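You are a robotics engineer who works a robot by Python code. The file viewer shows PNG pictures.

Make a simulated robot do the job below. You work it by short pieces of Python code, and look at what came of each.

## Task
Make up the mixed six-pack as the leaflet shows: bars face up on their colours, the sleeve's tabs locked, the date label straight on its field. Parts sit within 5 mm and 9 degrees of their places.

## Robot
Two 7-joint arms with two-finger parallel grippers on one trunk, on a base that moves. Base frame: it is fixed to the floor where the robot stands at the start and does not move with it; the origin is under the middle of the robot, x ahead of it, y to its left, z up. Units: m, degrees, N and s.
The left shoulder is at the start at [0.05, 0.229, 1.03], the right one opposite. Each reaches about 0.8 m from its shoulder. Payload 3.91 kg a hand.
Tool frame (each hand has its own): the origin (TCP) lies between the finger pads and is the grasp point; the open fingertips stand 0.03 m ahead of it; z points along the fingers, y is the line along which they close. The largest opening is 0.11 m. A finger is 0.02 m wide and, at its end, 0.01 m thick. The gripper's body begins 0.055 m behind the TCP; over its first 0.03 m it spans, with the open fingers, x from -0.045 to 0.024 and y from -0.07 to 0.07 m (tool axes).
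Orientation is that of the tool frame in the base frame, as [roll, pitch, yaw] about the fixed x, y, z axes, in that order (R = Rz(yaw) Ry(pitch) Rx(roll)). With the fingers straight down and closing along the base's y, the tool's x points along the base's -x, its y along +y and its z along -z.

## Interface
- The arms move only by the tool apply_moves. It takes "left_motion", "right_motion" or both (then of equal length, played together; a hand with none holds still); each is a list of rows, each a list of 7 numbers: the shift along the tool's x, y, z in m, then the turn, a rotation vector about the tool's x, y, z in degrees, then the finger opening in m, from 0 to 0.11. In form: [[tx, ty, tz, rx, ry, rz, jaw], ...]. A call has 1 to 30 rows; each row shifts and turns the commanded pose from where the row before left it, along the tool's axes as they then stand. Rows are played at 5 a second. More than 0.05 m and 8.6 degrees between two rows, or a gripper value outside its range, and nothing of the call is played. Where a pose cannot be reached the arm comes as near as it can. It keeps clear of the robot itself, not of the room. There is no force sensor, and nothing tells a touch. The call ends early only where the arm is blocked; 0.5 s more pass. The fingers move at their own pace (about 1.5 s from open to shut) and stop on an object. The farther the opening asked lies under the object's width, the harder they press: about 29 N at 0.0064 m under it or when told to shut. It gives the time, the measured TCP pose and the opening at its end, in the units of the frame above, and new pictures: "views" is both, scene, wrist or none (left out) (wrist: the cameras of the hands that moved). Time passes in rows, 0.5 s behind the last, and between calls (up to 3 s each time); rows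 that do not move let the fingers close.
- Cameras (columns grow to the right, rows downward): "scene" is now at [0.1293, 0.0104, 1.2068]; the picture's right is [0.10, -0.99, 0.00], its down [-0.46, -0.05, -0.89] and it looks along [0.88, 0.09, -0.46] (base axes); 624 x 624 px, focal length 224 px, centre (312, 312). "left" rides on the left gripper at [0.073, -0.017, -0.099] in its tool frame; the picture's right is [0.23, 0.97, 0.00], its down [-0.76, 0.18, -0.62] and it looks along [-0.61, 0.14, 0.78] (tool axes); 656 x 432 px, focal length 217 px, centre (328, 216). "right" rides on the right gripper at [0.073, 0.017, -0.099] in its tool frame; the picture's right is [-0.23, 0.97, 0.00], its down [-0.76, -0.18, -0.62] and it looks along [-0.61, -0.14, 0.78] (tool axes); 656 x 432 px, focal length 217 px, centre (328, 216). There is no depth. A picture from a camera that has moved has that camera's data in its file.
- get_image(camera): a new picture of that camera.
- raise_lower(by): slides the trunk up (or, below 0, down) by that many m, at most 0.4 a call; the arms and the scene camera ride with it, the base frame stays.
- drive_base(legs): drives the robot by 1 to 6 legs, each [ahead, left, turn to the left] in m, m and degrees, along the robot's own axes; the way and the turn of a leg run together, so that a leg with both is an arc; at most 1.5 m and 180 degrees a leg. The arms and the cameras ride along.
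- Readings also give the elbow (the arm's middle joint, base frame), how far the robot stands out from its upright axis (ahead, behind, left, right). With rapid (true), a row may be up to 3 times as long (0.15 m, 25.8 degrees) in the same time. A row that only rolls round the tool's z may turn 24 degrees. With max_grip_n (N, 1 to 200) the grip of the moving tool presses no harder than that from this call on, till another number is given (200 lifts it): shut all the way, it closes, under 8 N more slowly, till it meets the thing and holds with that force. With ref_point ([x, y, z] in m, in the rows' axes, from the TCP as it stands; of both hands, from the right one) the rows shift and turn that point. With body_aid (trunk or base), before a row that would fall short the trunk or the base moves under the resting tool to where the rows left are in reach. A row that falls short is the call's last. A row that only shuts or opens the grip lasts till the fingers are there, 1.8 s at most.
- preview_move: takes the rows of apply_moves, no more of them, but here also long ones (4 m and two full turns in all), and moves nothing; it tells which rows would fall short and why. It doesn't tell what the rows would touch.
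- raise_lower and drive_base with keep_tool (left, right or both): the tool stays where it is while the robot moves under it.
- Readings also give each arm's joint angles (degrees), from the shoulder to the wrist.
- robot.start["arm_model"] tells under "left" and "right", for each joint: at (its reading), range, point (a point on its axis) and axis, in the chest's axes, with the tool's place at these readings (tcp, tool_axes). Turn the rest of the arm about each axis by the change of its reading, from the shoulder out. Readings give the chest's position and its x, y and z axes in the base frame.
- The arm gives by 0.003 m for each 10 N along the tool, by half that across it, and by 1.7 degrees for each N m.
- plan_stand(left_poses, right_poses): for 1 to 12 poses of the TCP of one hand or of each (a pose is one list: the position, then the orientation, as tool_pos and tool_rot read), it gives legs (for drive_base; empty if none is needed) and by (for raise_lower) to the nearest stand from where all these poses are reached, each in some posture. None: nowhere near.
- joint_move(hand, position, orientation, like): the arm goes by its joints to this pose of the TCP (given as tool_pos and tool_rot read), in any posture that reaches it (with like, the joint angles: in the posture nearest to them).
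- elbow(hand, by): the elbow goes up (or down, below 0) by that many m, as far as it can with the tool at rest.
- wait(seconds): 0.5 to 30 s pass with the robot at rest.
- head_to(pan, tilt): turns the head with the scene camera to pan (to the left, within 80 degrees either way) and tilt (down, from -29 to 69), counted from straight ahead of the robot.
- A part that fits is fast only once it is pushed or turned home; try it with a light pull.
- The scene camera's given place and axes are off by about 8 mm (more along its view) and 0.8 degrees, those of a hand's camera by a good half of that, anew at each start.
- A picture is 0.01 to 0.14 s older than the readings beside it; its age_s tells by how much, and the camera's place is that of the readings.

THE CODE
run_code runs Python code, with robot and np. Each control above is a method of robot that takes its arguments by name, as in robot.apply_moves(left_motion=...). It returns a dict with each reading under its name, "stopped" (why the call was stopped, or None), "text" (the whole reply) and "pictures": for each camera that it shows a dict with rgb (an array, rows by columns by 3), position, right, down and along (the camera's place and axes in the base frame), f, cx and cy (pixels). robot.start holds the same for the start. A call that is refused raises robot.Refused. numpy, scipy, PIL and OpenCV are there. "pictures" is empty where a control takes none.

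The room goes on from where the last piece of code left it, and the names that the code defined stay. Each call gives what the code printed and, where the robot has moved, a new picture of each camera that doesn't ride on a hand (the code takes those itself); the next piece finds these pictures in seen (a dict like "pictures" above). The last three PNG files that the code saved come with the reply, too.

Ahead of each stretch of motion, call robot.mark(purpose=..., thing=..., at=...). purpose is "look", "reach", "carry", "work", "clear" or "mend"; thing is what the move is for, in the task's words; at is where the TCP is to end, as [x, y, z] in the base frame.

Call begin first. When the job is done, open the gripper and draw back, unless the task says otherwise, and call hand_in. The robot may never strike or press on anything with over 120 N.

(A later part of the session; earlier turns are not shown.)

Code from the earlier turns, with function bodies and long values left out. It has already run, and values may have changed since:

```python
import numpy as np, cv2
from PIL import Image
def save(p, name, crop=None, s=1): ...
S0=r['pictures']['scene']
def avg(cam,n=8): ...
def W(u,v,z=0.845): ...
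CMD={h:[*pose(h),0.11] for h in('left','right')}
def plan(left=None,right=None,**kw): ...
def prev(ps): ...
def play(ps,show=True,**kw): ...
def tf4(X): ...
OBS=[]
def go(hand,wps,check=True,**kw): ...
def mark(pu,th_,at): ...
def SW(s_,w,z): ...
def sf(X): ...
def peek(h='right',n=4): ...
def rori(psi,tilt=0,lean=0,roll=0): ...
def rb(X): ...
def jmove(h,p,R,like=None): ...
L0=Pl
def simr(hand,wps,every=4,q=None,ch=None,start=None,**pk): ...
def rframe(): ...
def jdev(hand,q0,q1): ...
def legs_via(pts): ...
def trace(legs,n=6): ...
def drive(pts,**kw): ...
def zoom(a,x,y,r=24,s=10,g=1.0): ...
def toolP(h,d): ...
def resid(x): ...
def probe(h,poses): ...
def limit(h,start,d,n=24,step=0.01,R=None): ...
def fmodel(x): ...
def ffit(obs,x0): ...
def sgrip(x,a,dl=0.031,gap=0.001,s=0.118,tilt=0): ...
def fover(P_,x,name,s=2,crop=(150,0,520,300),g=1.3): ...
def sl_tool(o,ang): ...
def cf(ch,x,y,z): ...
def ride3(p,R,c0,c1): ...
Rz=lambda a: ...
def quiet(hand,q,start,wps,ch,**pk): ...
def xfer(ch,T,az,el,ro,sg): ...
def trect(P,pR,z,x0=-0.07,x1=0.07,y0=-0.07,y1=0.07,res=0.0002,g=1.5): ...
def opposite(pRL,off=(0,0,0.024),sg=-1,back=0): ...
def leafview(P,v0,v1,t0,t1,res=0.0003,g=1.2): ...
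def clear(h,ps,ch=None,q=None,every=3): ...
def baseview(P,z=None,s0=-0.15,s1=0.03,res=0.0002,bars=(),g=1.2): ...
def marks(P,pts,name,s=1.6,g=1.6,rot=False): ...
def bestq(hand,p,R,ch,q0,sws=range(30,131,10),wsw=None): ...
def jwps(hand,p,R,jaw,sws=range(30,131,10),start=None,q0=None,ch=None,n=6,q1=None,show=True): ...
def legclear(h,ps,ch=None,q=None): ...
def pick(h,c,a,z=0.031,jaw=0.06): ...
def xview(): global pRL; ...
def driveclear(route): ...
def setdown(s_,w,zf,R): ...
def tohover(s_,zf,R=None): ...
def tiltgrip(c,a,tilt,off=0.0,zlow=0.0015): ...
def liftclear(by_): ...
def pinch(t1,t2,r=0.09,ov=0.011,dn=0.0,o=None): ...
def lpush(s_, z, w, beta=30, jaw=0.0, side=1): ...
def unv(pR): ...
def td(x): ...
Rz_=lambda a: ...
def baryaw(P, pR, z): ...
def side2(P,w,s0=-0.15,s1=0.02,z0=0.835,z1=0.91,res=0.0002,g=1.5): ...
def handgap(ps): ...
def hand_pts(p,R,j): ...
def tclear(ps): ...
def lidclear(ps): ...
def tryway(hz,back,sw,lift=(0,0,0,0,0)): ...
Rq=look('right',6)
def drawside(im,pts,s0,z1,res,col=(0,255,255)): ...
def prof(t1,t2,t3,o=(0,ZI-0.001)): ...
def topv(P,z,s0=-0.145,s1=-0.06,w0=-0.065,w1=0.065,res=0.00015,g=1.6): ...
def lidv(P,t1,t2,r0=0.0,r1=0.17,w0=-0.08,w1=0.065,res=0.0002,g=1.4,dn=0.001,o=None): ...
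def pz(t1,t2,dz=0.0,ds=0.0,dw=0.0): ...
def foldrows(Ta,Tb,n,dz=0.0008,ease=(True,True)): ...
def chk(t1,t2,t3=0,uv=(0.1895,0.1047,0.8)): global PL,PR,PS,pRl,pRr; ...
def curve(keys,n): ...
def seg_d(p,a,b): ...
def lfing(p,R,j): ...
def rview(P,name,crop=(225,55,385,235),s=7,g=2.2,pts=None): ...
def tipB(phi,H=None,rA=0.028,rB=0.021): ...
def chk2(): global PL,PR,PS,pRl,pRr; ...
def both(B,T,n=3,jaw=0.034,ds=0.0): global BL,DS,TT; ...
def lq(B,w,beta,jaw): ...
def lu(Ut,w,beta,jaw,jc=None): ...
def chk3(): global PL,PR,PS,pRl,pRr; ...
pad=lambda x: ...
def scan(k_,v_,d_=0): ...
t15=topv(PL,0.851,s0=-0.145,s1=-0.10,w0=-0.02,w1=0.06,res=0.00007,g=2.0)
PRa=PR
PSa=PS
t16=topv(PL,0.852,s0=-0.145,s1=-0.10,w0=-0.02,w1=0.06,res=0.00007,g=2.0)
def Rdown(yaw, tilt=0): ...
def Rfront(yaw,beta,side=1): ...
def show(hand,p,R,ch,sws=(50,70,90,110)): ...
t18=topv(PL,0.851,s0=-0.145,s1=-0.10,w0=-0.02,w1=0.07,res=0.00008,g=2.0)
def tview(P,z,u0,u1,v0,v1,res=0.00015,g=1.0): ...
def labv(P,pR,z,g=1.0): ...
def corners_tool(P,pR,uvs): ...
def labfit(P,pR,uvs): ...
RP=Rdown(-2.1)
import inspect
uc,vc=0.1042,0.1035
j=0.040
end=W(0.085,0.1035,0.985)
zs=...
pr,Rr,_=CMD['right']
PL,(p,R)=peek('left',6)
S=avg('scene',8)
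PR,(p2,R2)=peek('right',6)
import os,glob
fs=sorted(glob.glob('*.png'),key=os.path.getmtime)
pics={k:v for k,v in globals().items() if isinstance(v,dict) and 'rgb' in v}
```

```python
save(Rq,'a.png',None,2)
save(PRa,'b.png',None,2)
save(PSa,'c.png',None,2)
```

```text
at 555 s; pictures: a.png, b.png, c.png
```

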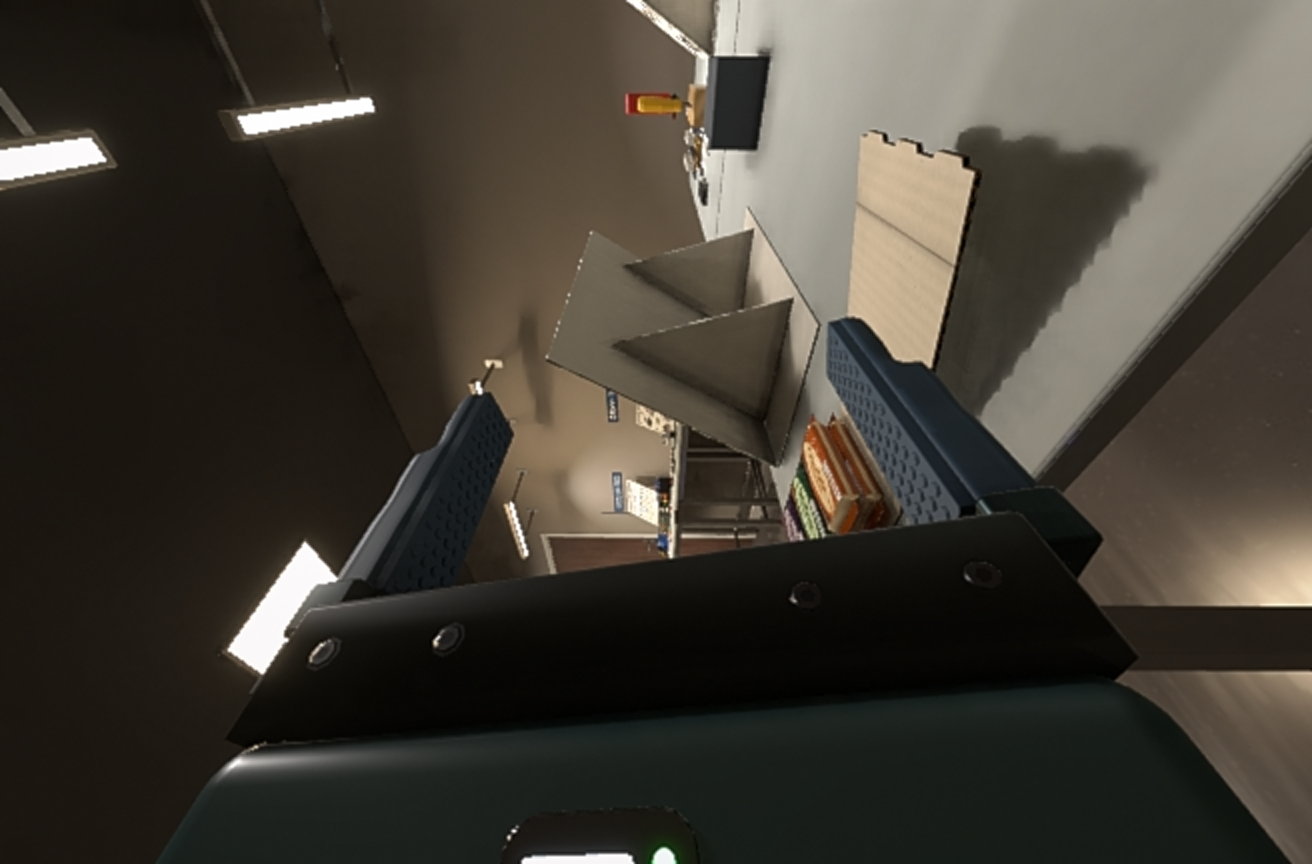

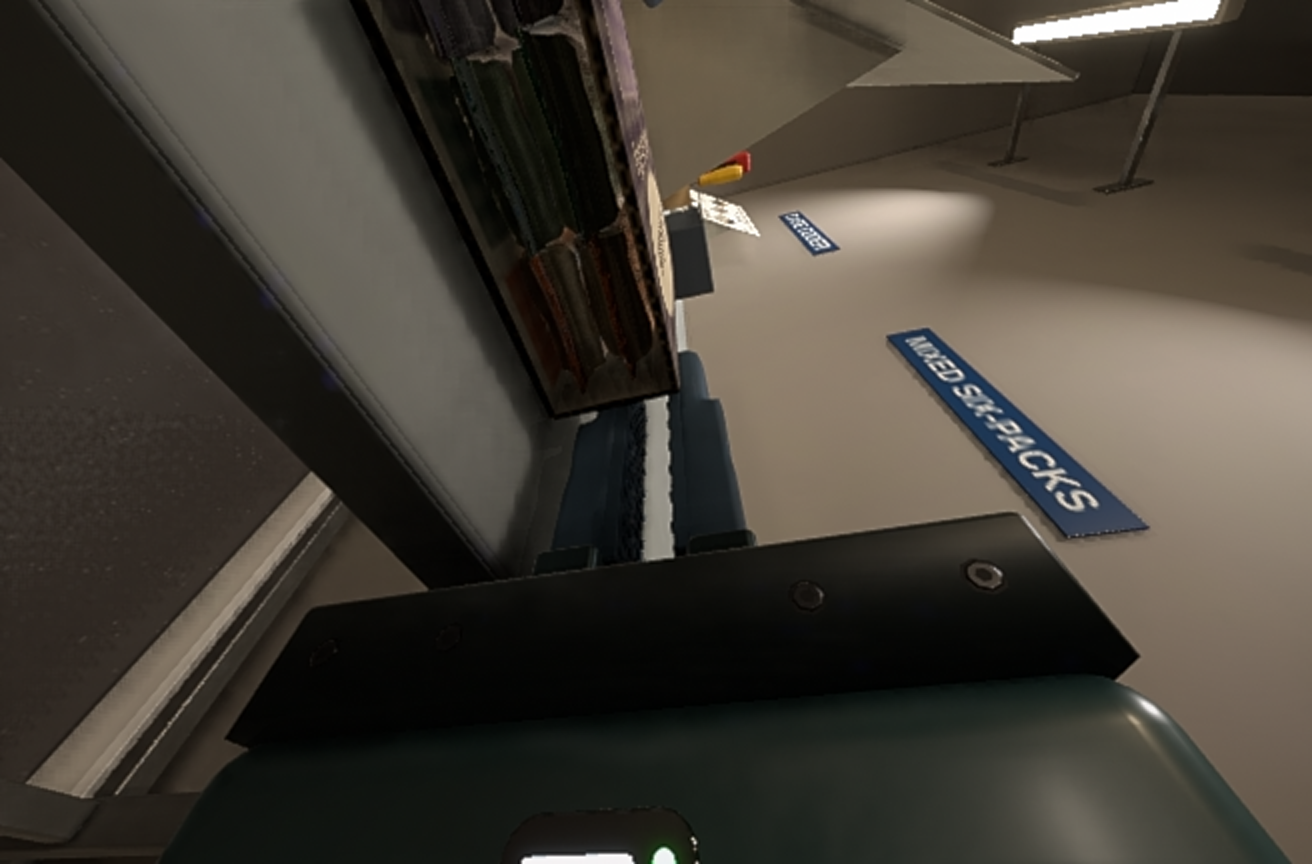

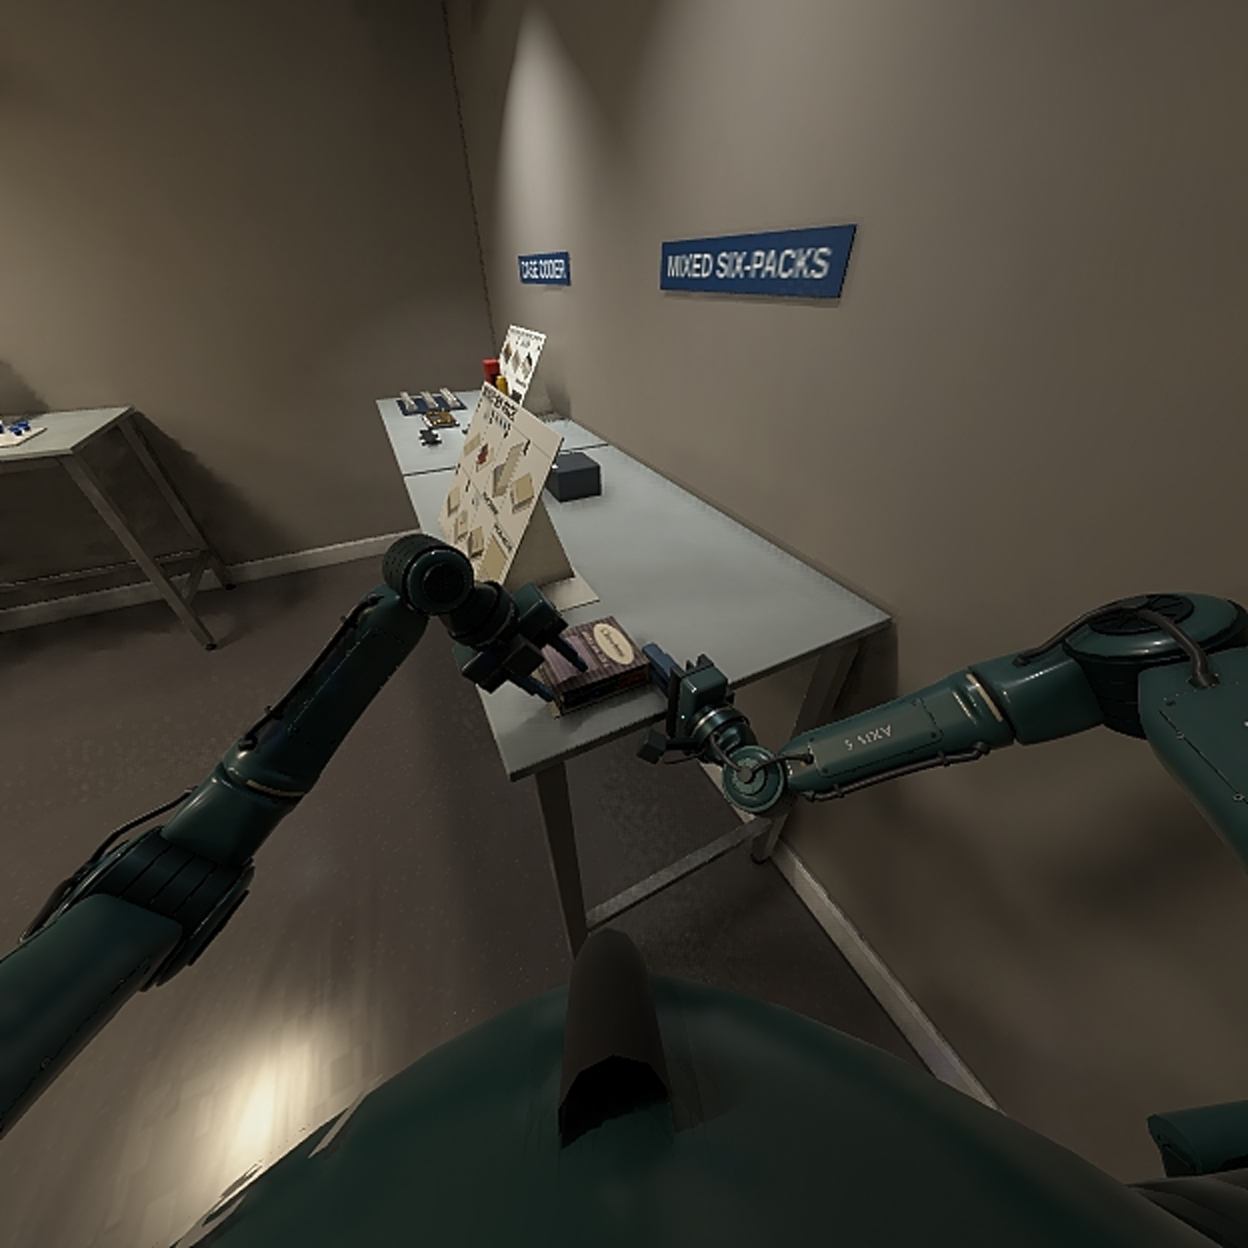

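```python
import linecache
fn=go.__code__.co_filename
print(fn, curve.__code__.co_filename, tview.__code__.co_filename)
mine=sorted({v.__code__.co_filename for v in list(globals().values()) if inspect.isfunction(v) and v.__globals__ is globals()})
print(mine)
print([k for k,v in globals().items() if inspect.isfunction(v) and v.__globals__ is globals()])
```

```text
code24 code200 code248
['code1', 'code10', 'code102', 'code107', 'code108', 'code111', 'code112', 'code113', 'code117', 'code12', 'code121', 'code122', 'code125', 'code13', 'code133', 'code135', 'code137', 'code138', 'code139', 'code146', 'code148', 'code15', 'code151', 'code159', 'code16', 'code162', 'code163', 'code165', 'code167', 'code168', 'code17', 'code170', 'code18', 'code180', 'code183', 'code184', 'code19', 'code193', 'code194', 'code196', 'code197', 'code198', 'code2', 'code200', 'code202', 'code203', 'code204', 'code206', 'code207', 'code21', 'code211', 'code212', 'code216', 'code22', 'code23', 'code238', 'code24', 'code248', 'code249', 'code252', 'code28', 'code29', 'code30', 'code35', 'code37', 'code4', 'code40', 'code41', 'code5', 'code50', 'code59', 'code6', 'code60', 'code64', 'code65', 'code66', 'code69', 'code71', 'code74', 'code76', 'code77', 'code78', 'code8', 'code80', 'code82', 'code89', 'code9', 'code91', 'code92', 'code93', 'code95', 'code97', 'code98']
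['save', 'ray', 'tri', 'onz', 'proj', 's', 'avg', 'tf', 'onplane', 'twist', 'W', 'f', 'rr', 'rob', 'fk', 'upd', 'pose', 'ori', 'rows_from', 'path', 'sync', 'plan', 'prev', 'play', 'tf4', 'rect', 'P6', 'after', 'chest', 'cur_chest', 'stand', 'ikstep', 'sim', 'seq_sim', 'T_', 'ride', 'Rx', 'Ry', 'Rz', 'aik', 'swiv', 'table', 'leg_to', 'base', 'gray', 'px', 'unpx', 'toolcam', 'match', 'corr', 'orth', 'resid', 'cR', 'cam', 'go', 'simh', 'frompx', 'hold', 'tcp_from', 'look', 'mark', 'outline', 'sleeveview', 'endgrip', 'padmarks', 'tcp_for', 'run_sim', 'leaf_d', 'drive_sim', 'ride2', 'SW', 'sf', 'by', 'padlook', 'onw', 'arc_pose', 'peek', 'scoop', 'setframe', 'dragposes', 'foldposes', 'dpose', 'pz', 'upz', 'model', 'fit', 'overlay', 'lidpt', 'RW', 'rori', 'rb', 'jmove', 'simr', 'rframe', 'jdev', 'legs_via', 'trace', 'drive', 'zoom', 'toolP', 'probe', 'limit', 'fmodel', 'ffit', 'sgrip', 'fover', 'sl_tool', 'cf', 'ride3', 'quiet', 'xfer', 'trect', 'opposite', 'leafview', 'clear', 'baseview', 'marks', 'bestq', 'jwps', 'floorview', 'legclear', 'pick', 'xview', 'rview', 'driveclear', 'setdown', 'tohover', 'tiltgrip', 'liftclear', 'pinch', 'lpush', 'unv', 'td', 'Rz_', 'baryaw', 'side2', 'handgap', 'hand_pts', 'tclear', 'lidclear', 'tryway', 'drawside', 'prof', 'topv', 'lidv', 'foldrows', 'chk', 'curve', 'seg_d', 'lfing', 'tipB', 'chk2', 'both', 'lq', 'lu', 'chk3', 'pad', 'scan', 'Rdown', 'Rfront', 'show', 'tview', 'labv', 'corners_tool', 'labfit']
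at 555 s; pictures: none, as the robot has not moved
```

```python
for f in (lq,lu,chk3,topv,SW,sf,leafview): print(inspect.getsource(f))
save(t18,'a.png')
save(np.hstack([t15,t16]),'b.png')
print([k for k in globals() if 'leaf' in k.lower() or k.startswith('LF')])
```

```text
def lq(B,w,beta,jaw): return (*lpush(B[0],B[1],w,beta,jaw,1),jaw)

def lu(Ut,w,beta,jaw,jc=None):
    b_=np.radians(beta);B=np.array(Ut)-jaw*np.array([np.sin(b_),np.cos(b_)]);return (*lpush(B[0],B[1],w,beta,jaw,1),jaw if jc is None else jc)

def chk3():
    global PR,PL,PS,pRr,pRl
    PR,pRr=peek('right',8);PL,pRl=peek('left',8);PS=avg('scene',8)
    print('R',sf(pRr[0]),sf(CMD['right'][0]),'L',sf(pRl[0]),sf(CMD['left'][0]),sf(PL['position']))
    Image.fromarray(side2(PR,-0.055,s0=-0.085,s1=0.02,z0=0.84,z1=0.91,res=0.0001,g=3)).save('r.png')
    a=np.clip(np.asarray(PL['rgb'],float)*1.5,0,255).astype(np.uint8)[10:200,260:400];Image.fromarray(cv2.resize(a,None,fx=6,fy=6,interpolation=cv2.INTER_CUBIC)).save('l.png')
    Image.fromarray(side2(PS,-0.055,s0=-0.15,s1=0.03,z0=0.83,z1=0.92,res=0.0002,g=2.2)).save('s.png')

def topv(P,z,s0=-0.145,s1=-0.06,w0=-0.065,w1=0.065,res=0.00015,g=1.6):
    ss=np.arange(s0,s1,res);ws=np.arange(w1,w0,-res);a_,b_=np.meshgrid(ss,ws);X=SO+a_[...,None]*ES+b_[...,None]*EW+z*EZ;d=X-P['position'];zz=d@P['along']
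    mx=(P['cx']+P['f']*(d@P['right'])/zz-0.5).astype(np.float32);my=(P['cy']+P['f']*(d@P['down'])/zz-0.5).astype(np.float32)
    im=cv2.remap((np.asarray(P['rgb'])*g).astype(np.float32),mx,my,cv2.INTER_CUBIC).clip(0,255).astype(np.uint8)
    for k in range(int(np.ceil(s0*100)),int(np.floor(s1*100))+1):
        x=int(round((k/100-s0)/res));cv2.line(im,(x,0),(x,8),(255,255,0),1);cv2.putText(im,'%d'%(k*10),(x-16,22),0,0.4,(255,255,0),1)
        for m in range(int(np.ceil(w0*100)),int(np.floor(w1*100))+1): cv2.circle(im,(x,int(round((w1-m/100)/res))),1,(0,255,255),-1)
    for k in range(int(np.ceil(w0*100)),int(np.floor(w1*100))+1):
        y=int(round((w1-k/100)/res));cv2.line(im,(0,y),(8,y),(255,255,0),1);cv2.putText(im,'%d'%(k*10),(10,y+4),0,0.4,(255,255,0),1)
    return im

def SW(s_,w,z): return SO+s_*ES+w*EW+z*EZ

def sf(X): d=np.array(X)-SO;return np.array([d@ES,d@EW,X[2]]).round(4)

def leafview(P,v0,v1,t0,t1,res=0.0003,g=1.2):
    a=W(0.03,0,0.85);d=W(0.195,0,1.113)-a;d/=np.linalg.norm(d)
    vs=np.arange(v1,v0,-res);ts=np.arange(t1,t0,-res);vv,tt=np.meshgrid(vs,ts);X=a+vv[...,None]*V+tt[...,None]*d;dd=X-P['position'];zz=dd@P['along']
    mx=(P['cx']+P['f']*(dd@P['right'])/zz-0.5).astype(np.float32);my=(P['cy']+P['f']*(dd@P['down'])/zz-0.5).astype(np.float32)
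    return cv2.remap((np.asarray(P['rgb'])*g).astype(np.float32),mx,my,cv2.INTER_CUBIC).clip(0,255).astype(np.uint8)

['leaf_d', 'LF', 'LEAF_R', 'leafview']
at 555 s; pictures: a.png, b.png
```

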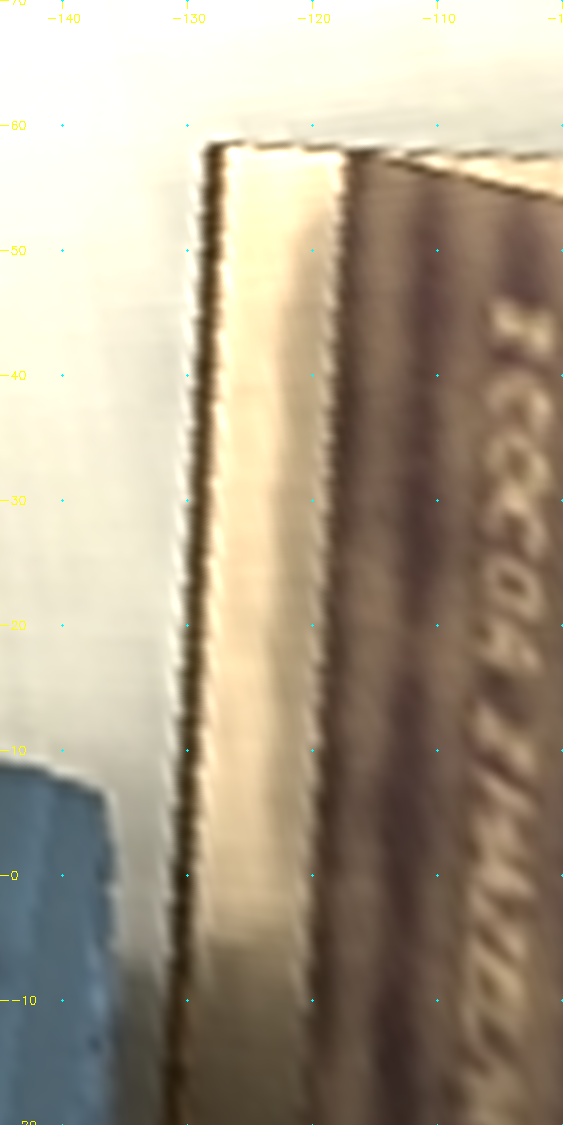

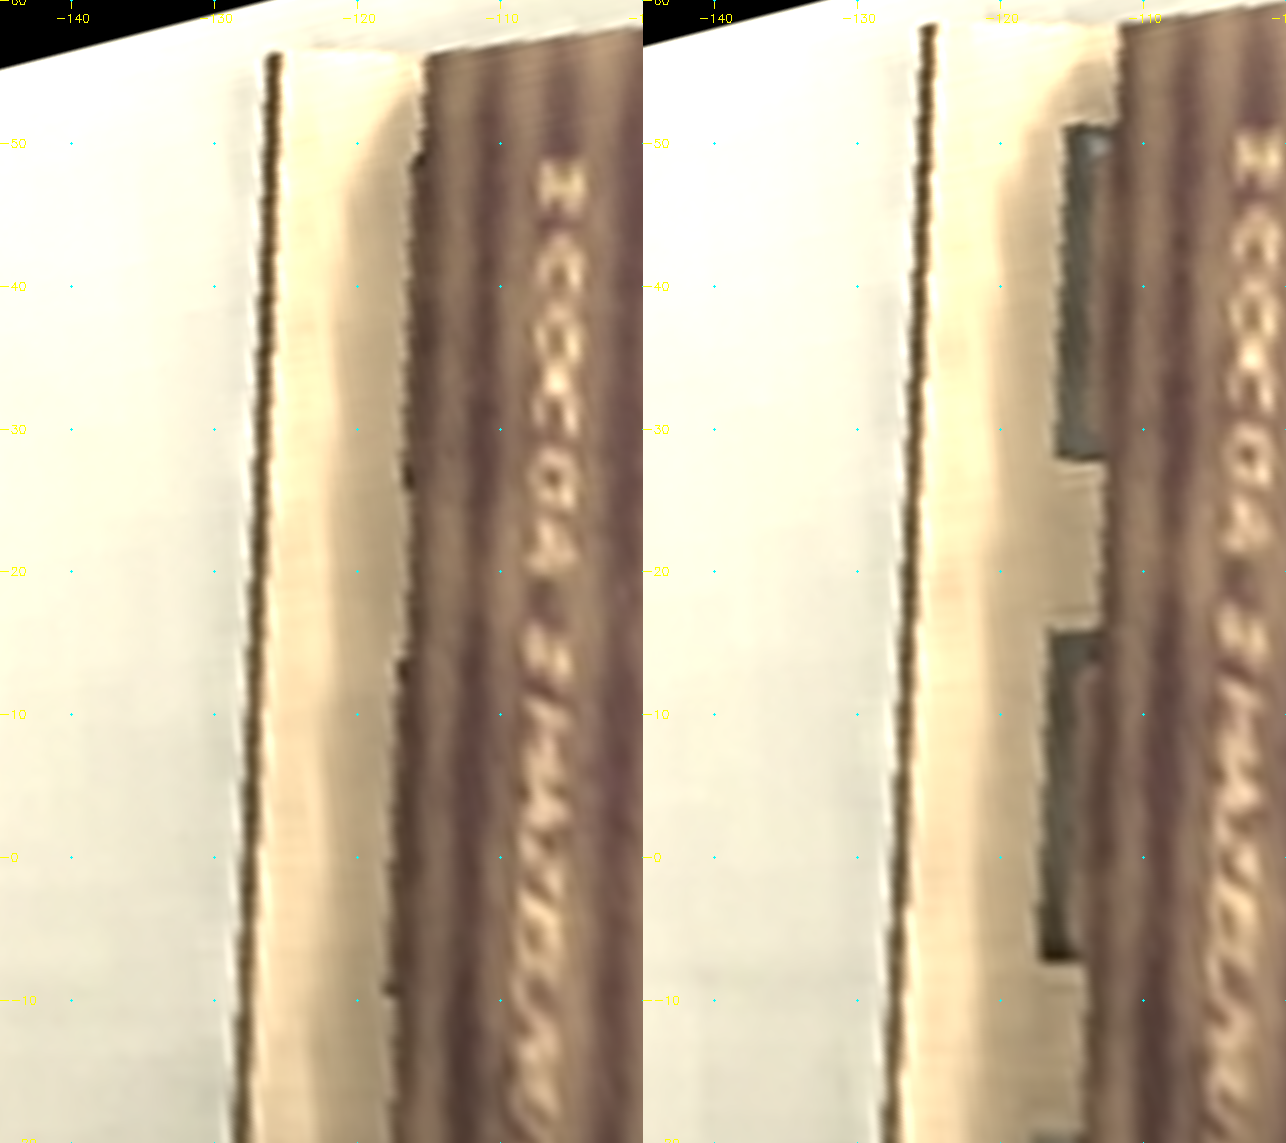

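```python
Image.fromarray(leafview(S0,0.24,0.69,-0.005,0.32,res=0.0004,g=1.1)).save('a.png')
Image.fromarray(leafview(L0,0.24,0.69,-0.005,0.32,res=0.0004,g=1.1)).save('b.png')
Image.fromarray(leafview(OBS[4][1],0.24,0.69,-0.005,0.32,res=0.0004,g=1.1)).save('c.png')
```

```text
at 555 s; pictures: a.png, b.png, c.png
```

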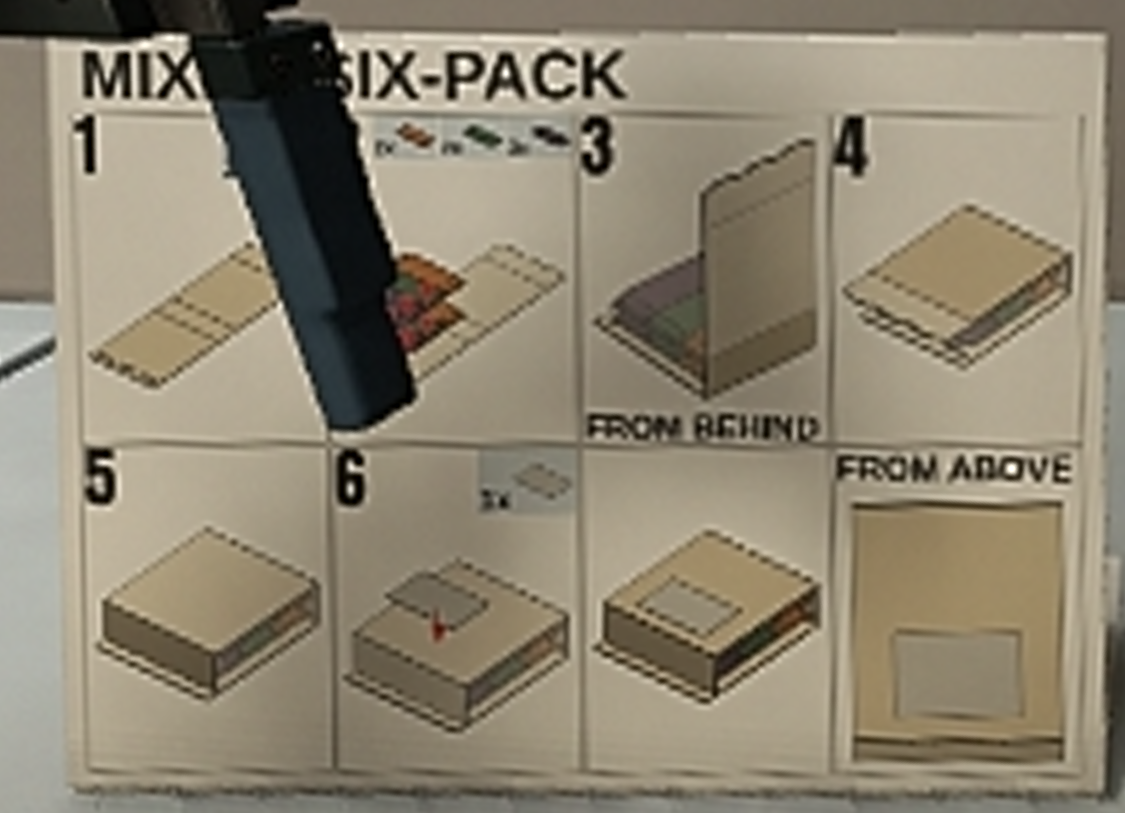

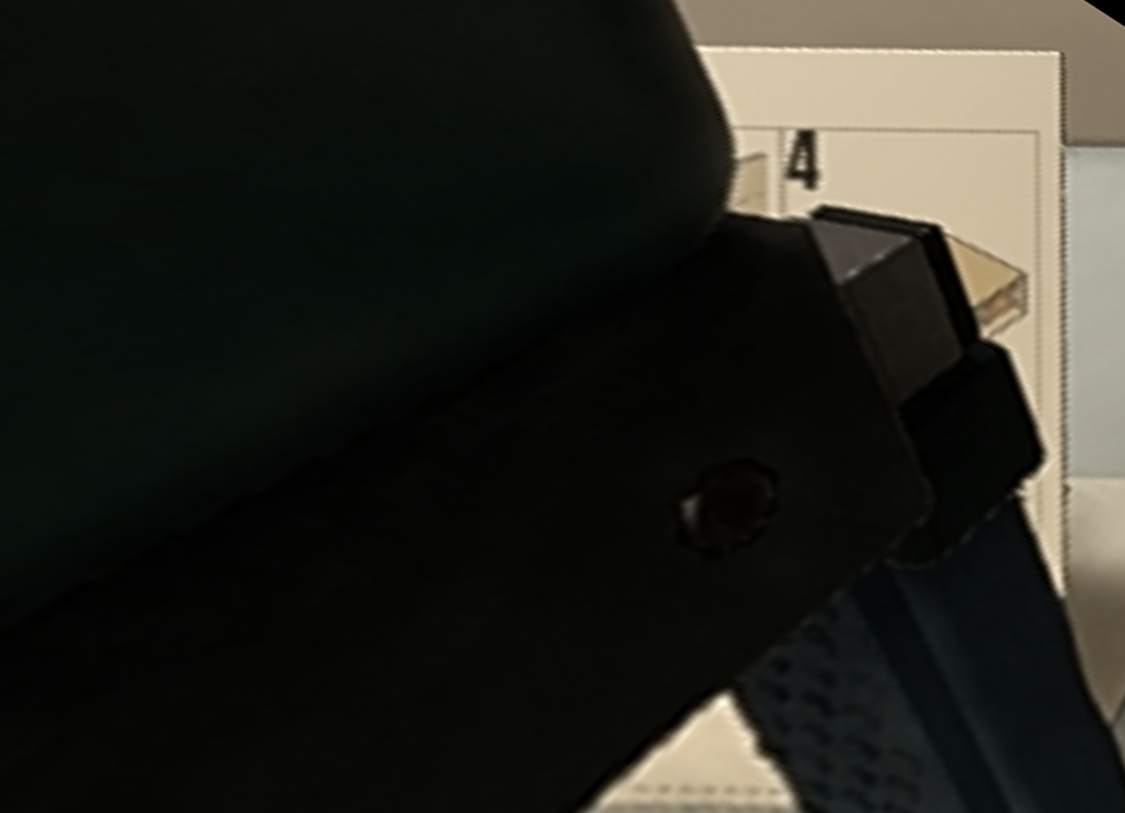

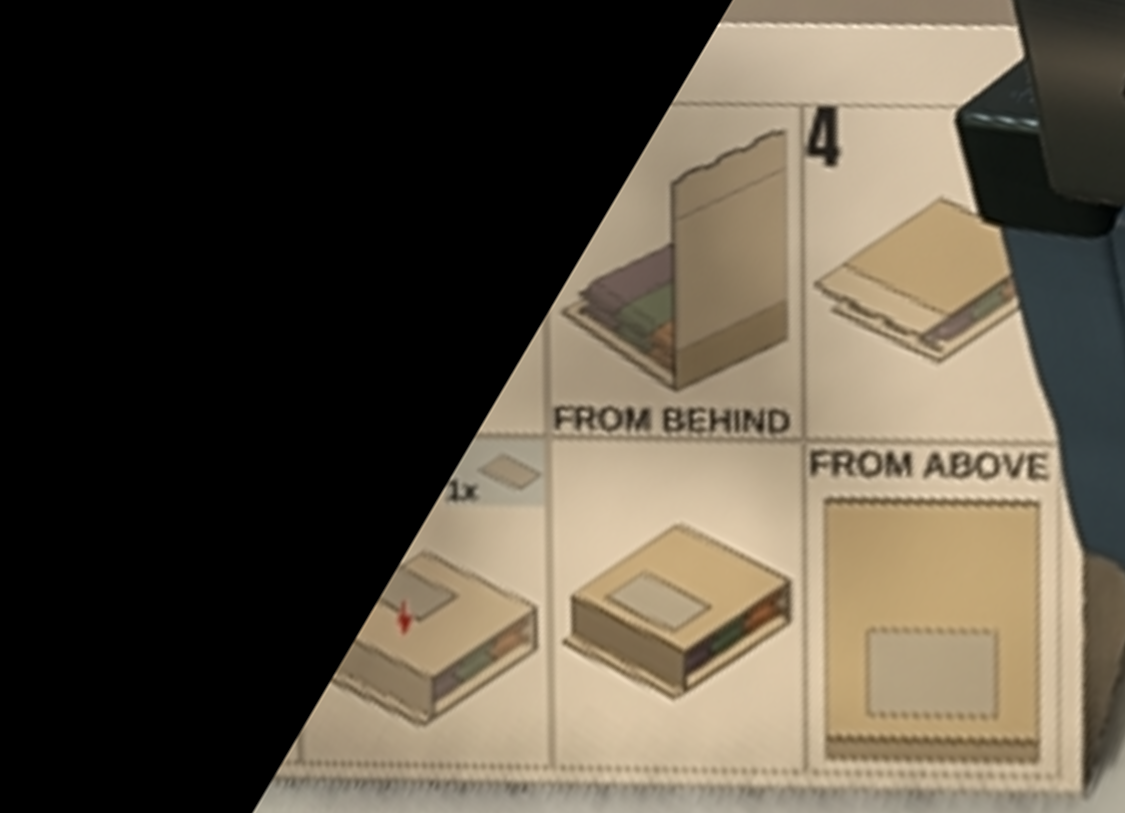

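```python
pe=W(-0.03,0.11,0.99);Re=Rdown(-2.1,-40)
wl=[(pe,Re,0.10)]
ps=plan(left=wl)
print(len(ps['left']))
clear('left',ps['left'])
q,_=simr('left',wl,every=2)
r=prev(ps)
```

```text
8
leaflet 0.082 table 0.107 max u 0.169
0 [ 0.511  0.21  -0.13 ] [  85.   41.  -72.   91.   84. -103. -128.] e 0.0000 elb [ 0.3   0.42 -0.02] dq 5
2 [ 0.475  0.209 -0.129] [  83.   49.  -71.  110.   77.  -98. -118.] e 0.0000 elb [ 0.27  0.45 -0.02] dq 11
4 [ 0.434  0.207 -0.127] [  81.   56.  -71.  130.   65.  -94. -107.] e 0.0000 elb [ 0.24  0.48 -0.02] dq 9
6 [ 0.408  0.205 -0.126] [  80.   59.  -73.  141.   55.  -94. -100.] e 0.0000 elb [ 0.22  0.49 -0.03] dq 4
7 [ 0.403  0.205 -0.126] [ 79.  60. -73. 142.  53. -94. -99.] e 0.0000 elb [ 0.22  0.49 -0.03] dq 2
maxerr 0.0000 limmargin 2 rows 8
every row is in reach
at 555 s; pictures: scene
```

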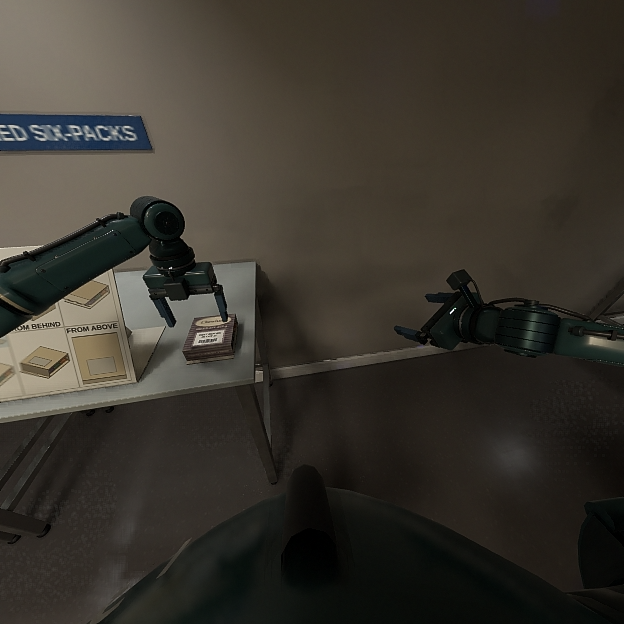

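```python
pe=W(-0.02,0.105,0.99);Re=Rdown(-2.1,-35)
wl=[(pe,Re,0.10)]
ps=plan(left=wl)
clear('left',ps['left']);q,_=simr('left',wl,every=0);print(q.round(0))
mark('clear','finished six-pack',pe)
r=play(ps)
PL,(p,R)=peek('left',10)
save(tview(PL,0.852,0.03,0.13,0.03,0.18,0.00014,1.6),'a.png')
save(PL,'b.png',None,2)
S=avg('scene',8);save(S,'c.png',(160,295,260,380),10)
```

```text
leaflet 0.083 table 0.107 max u 0.168
maxerr 0.0000 limmargin 7 rows 7
[  80.   58.  -72.  137.   59.  -94. -101.]
left at [-0.0209  0.1058  0.991 ] err mm [-0.9  0.8  1. ] deg 0.33 w 0.1006 elbow [-0.179  0.401  1.095] [83.0, 58.4, -73.6, 137.3, 60.6, -93.7, -101.4] t 557.3
at 557 s; pictures: scene, a.png, b.png, c.png
```

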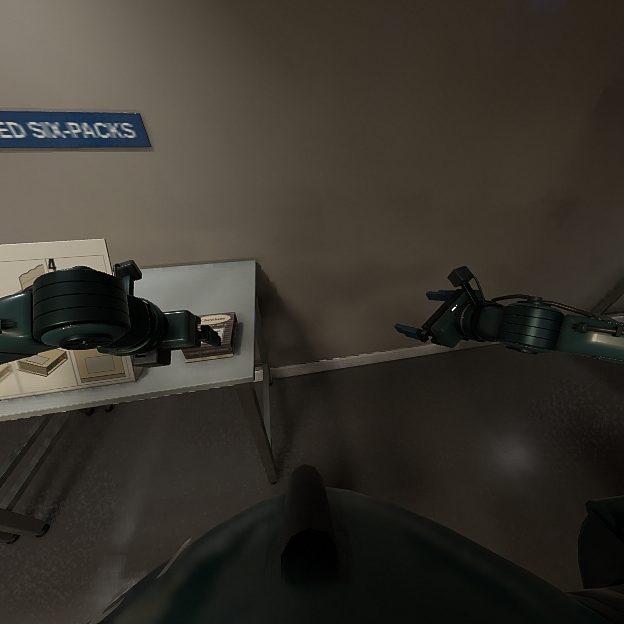

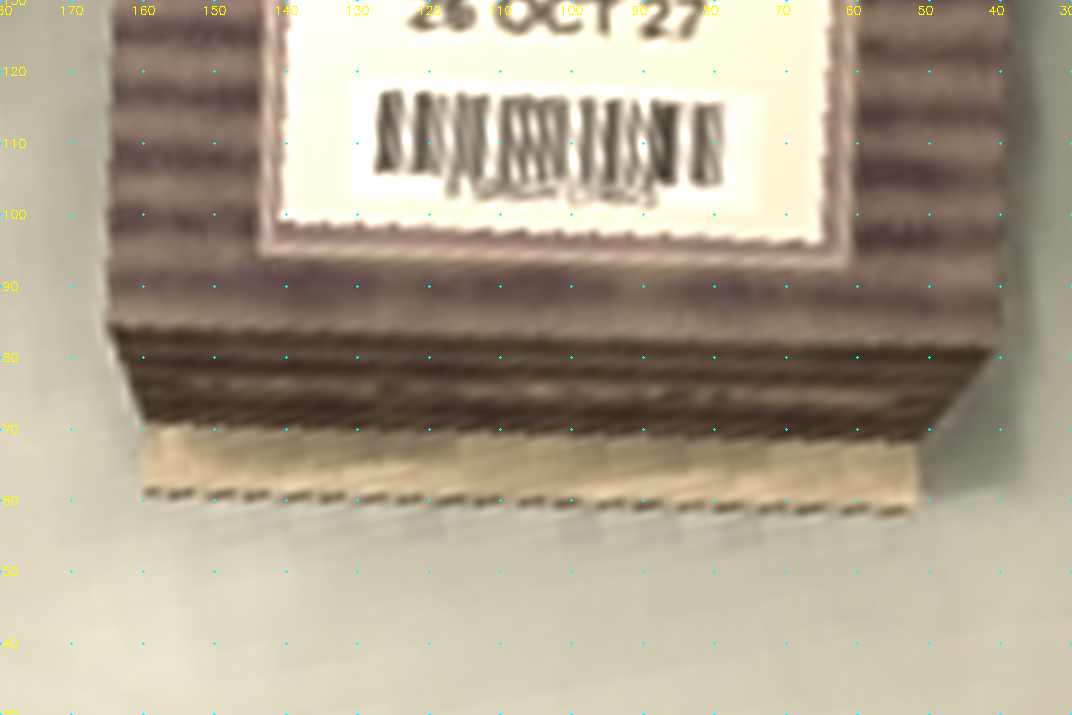

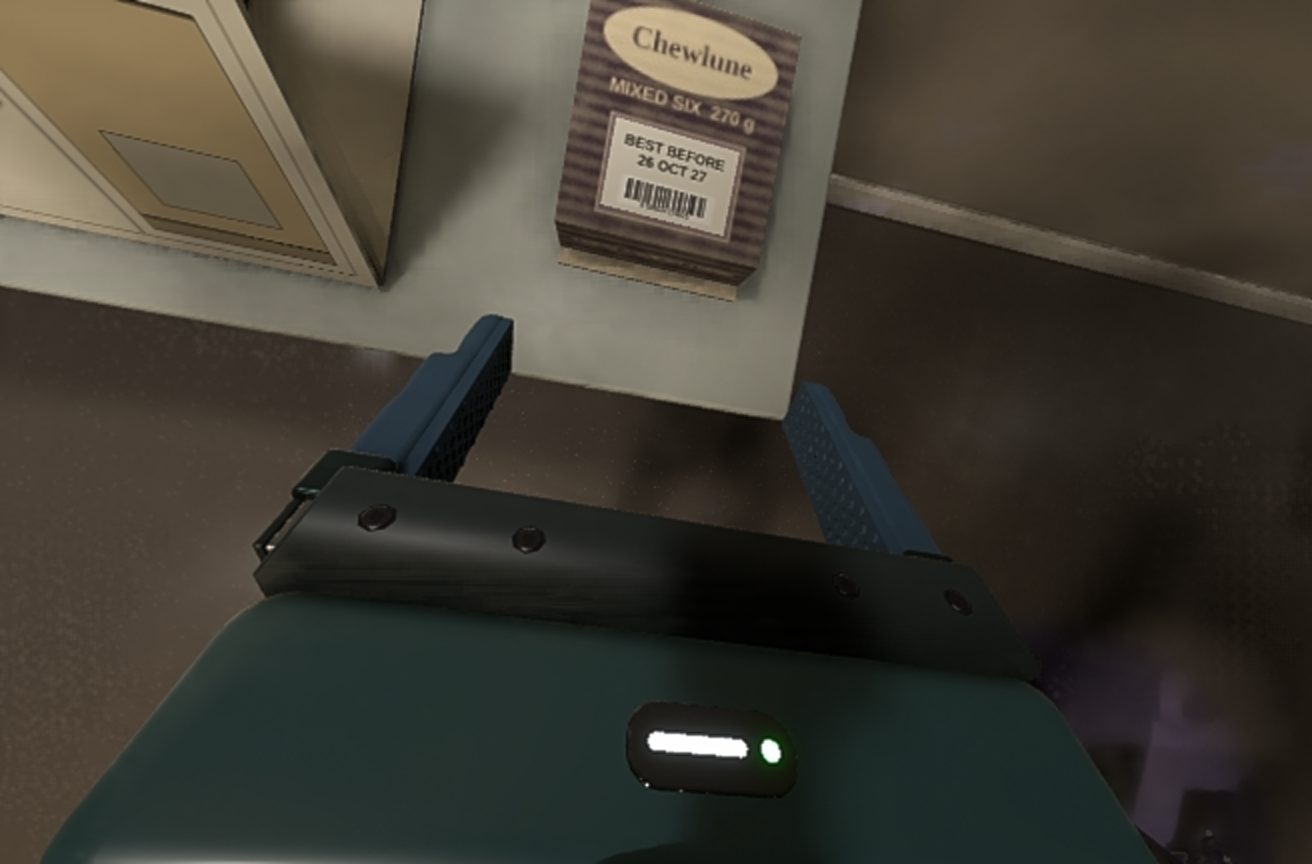

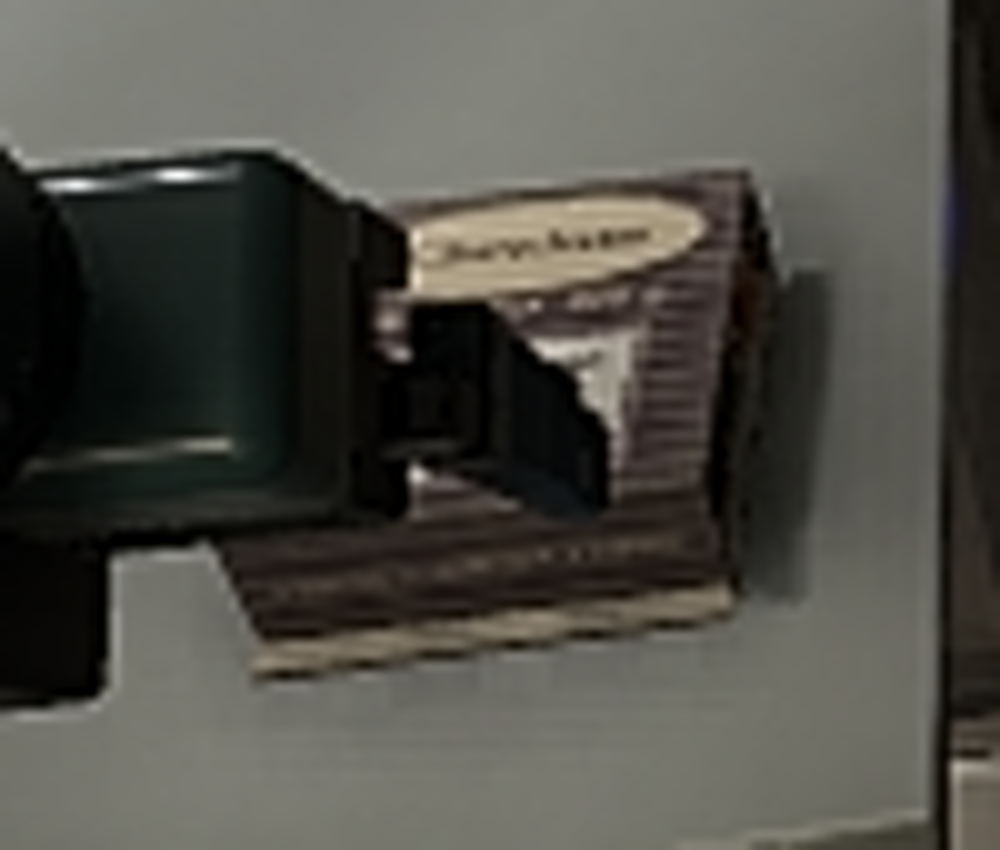

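Request:
hand_in()

```text
Handed in.
```

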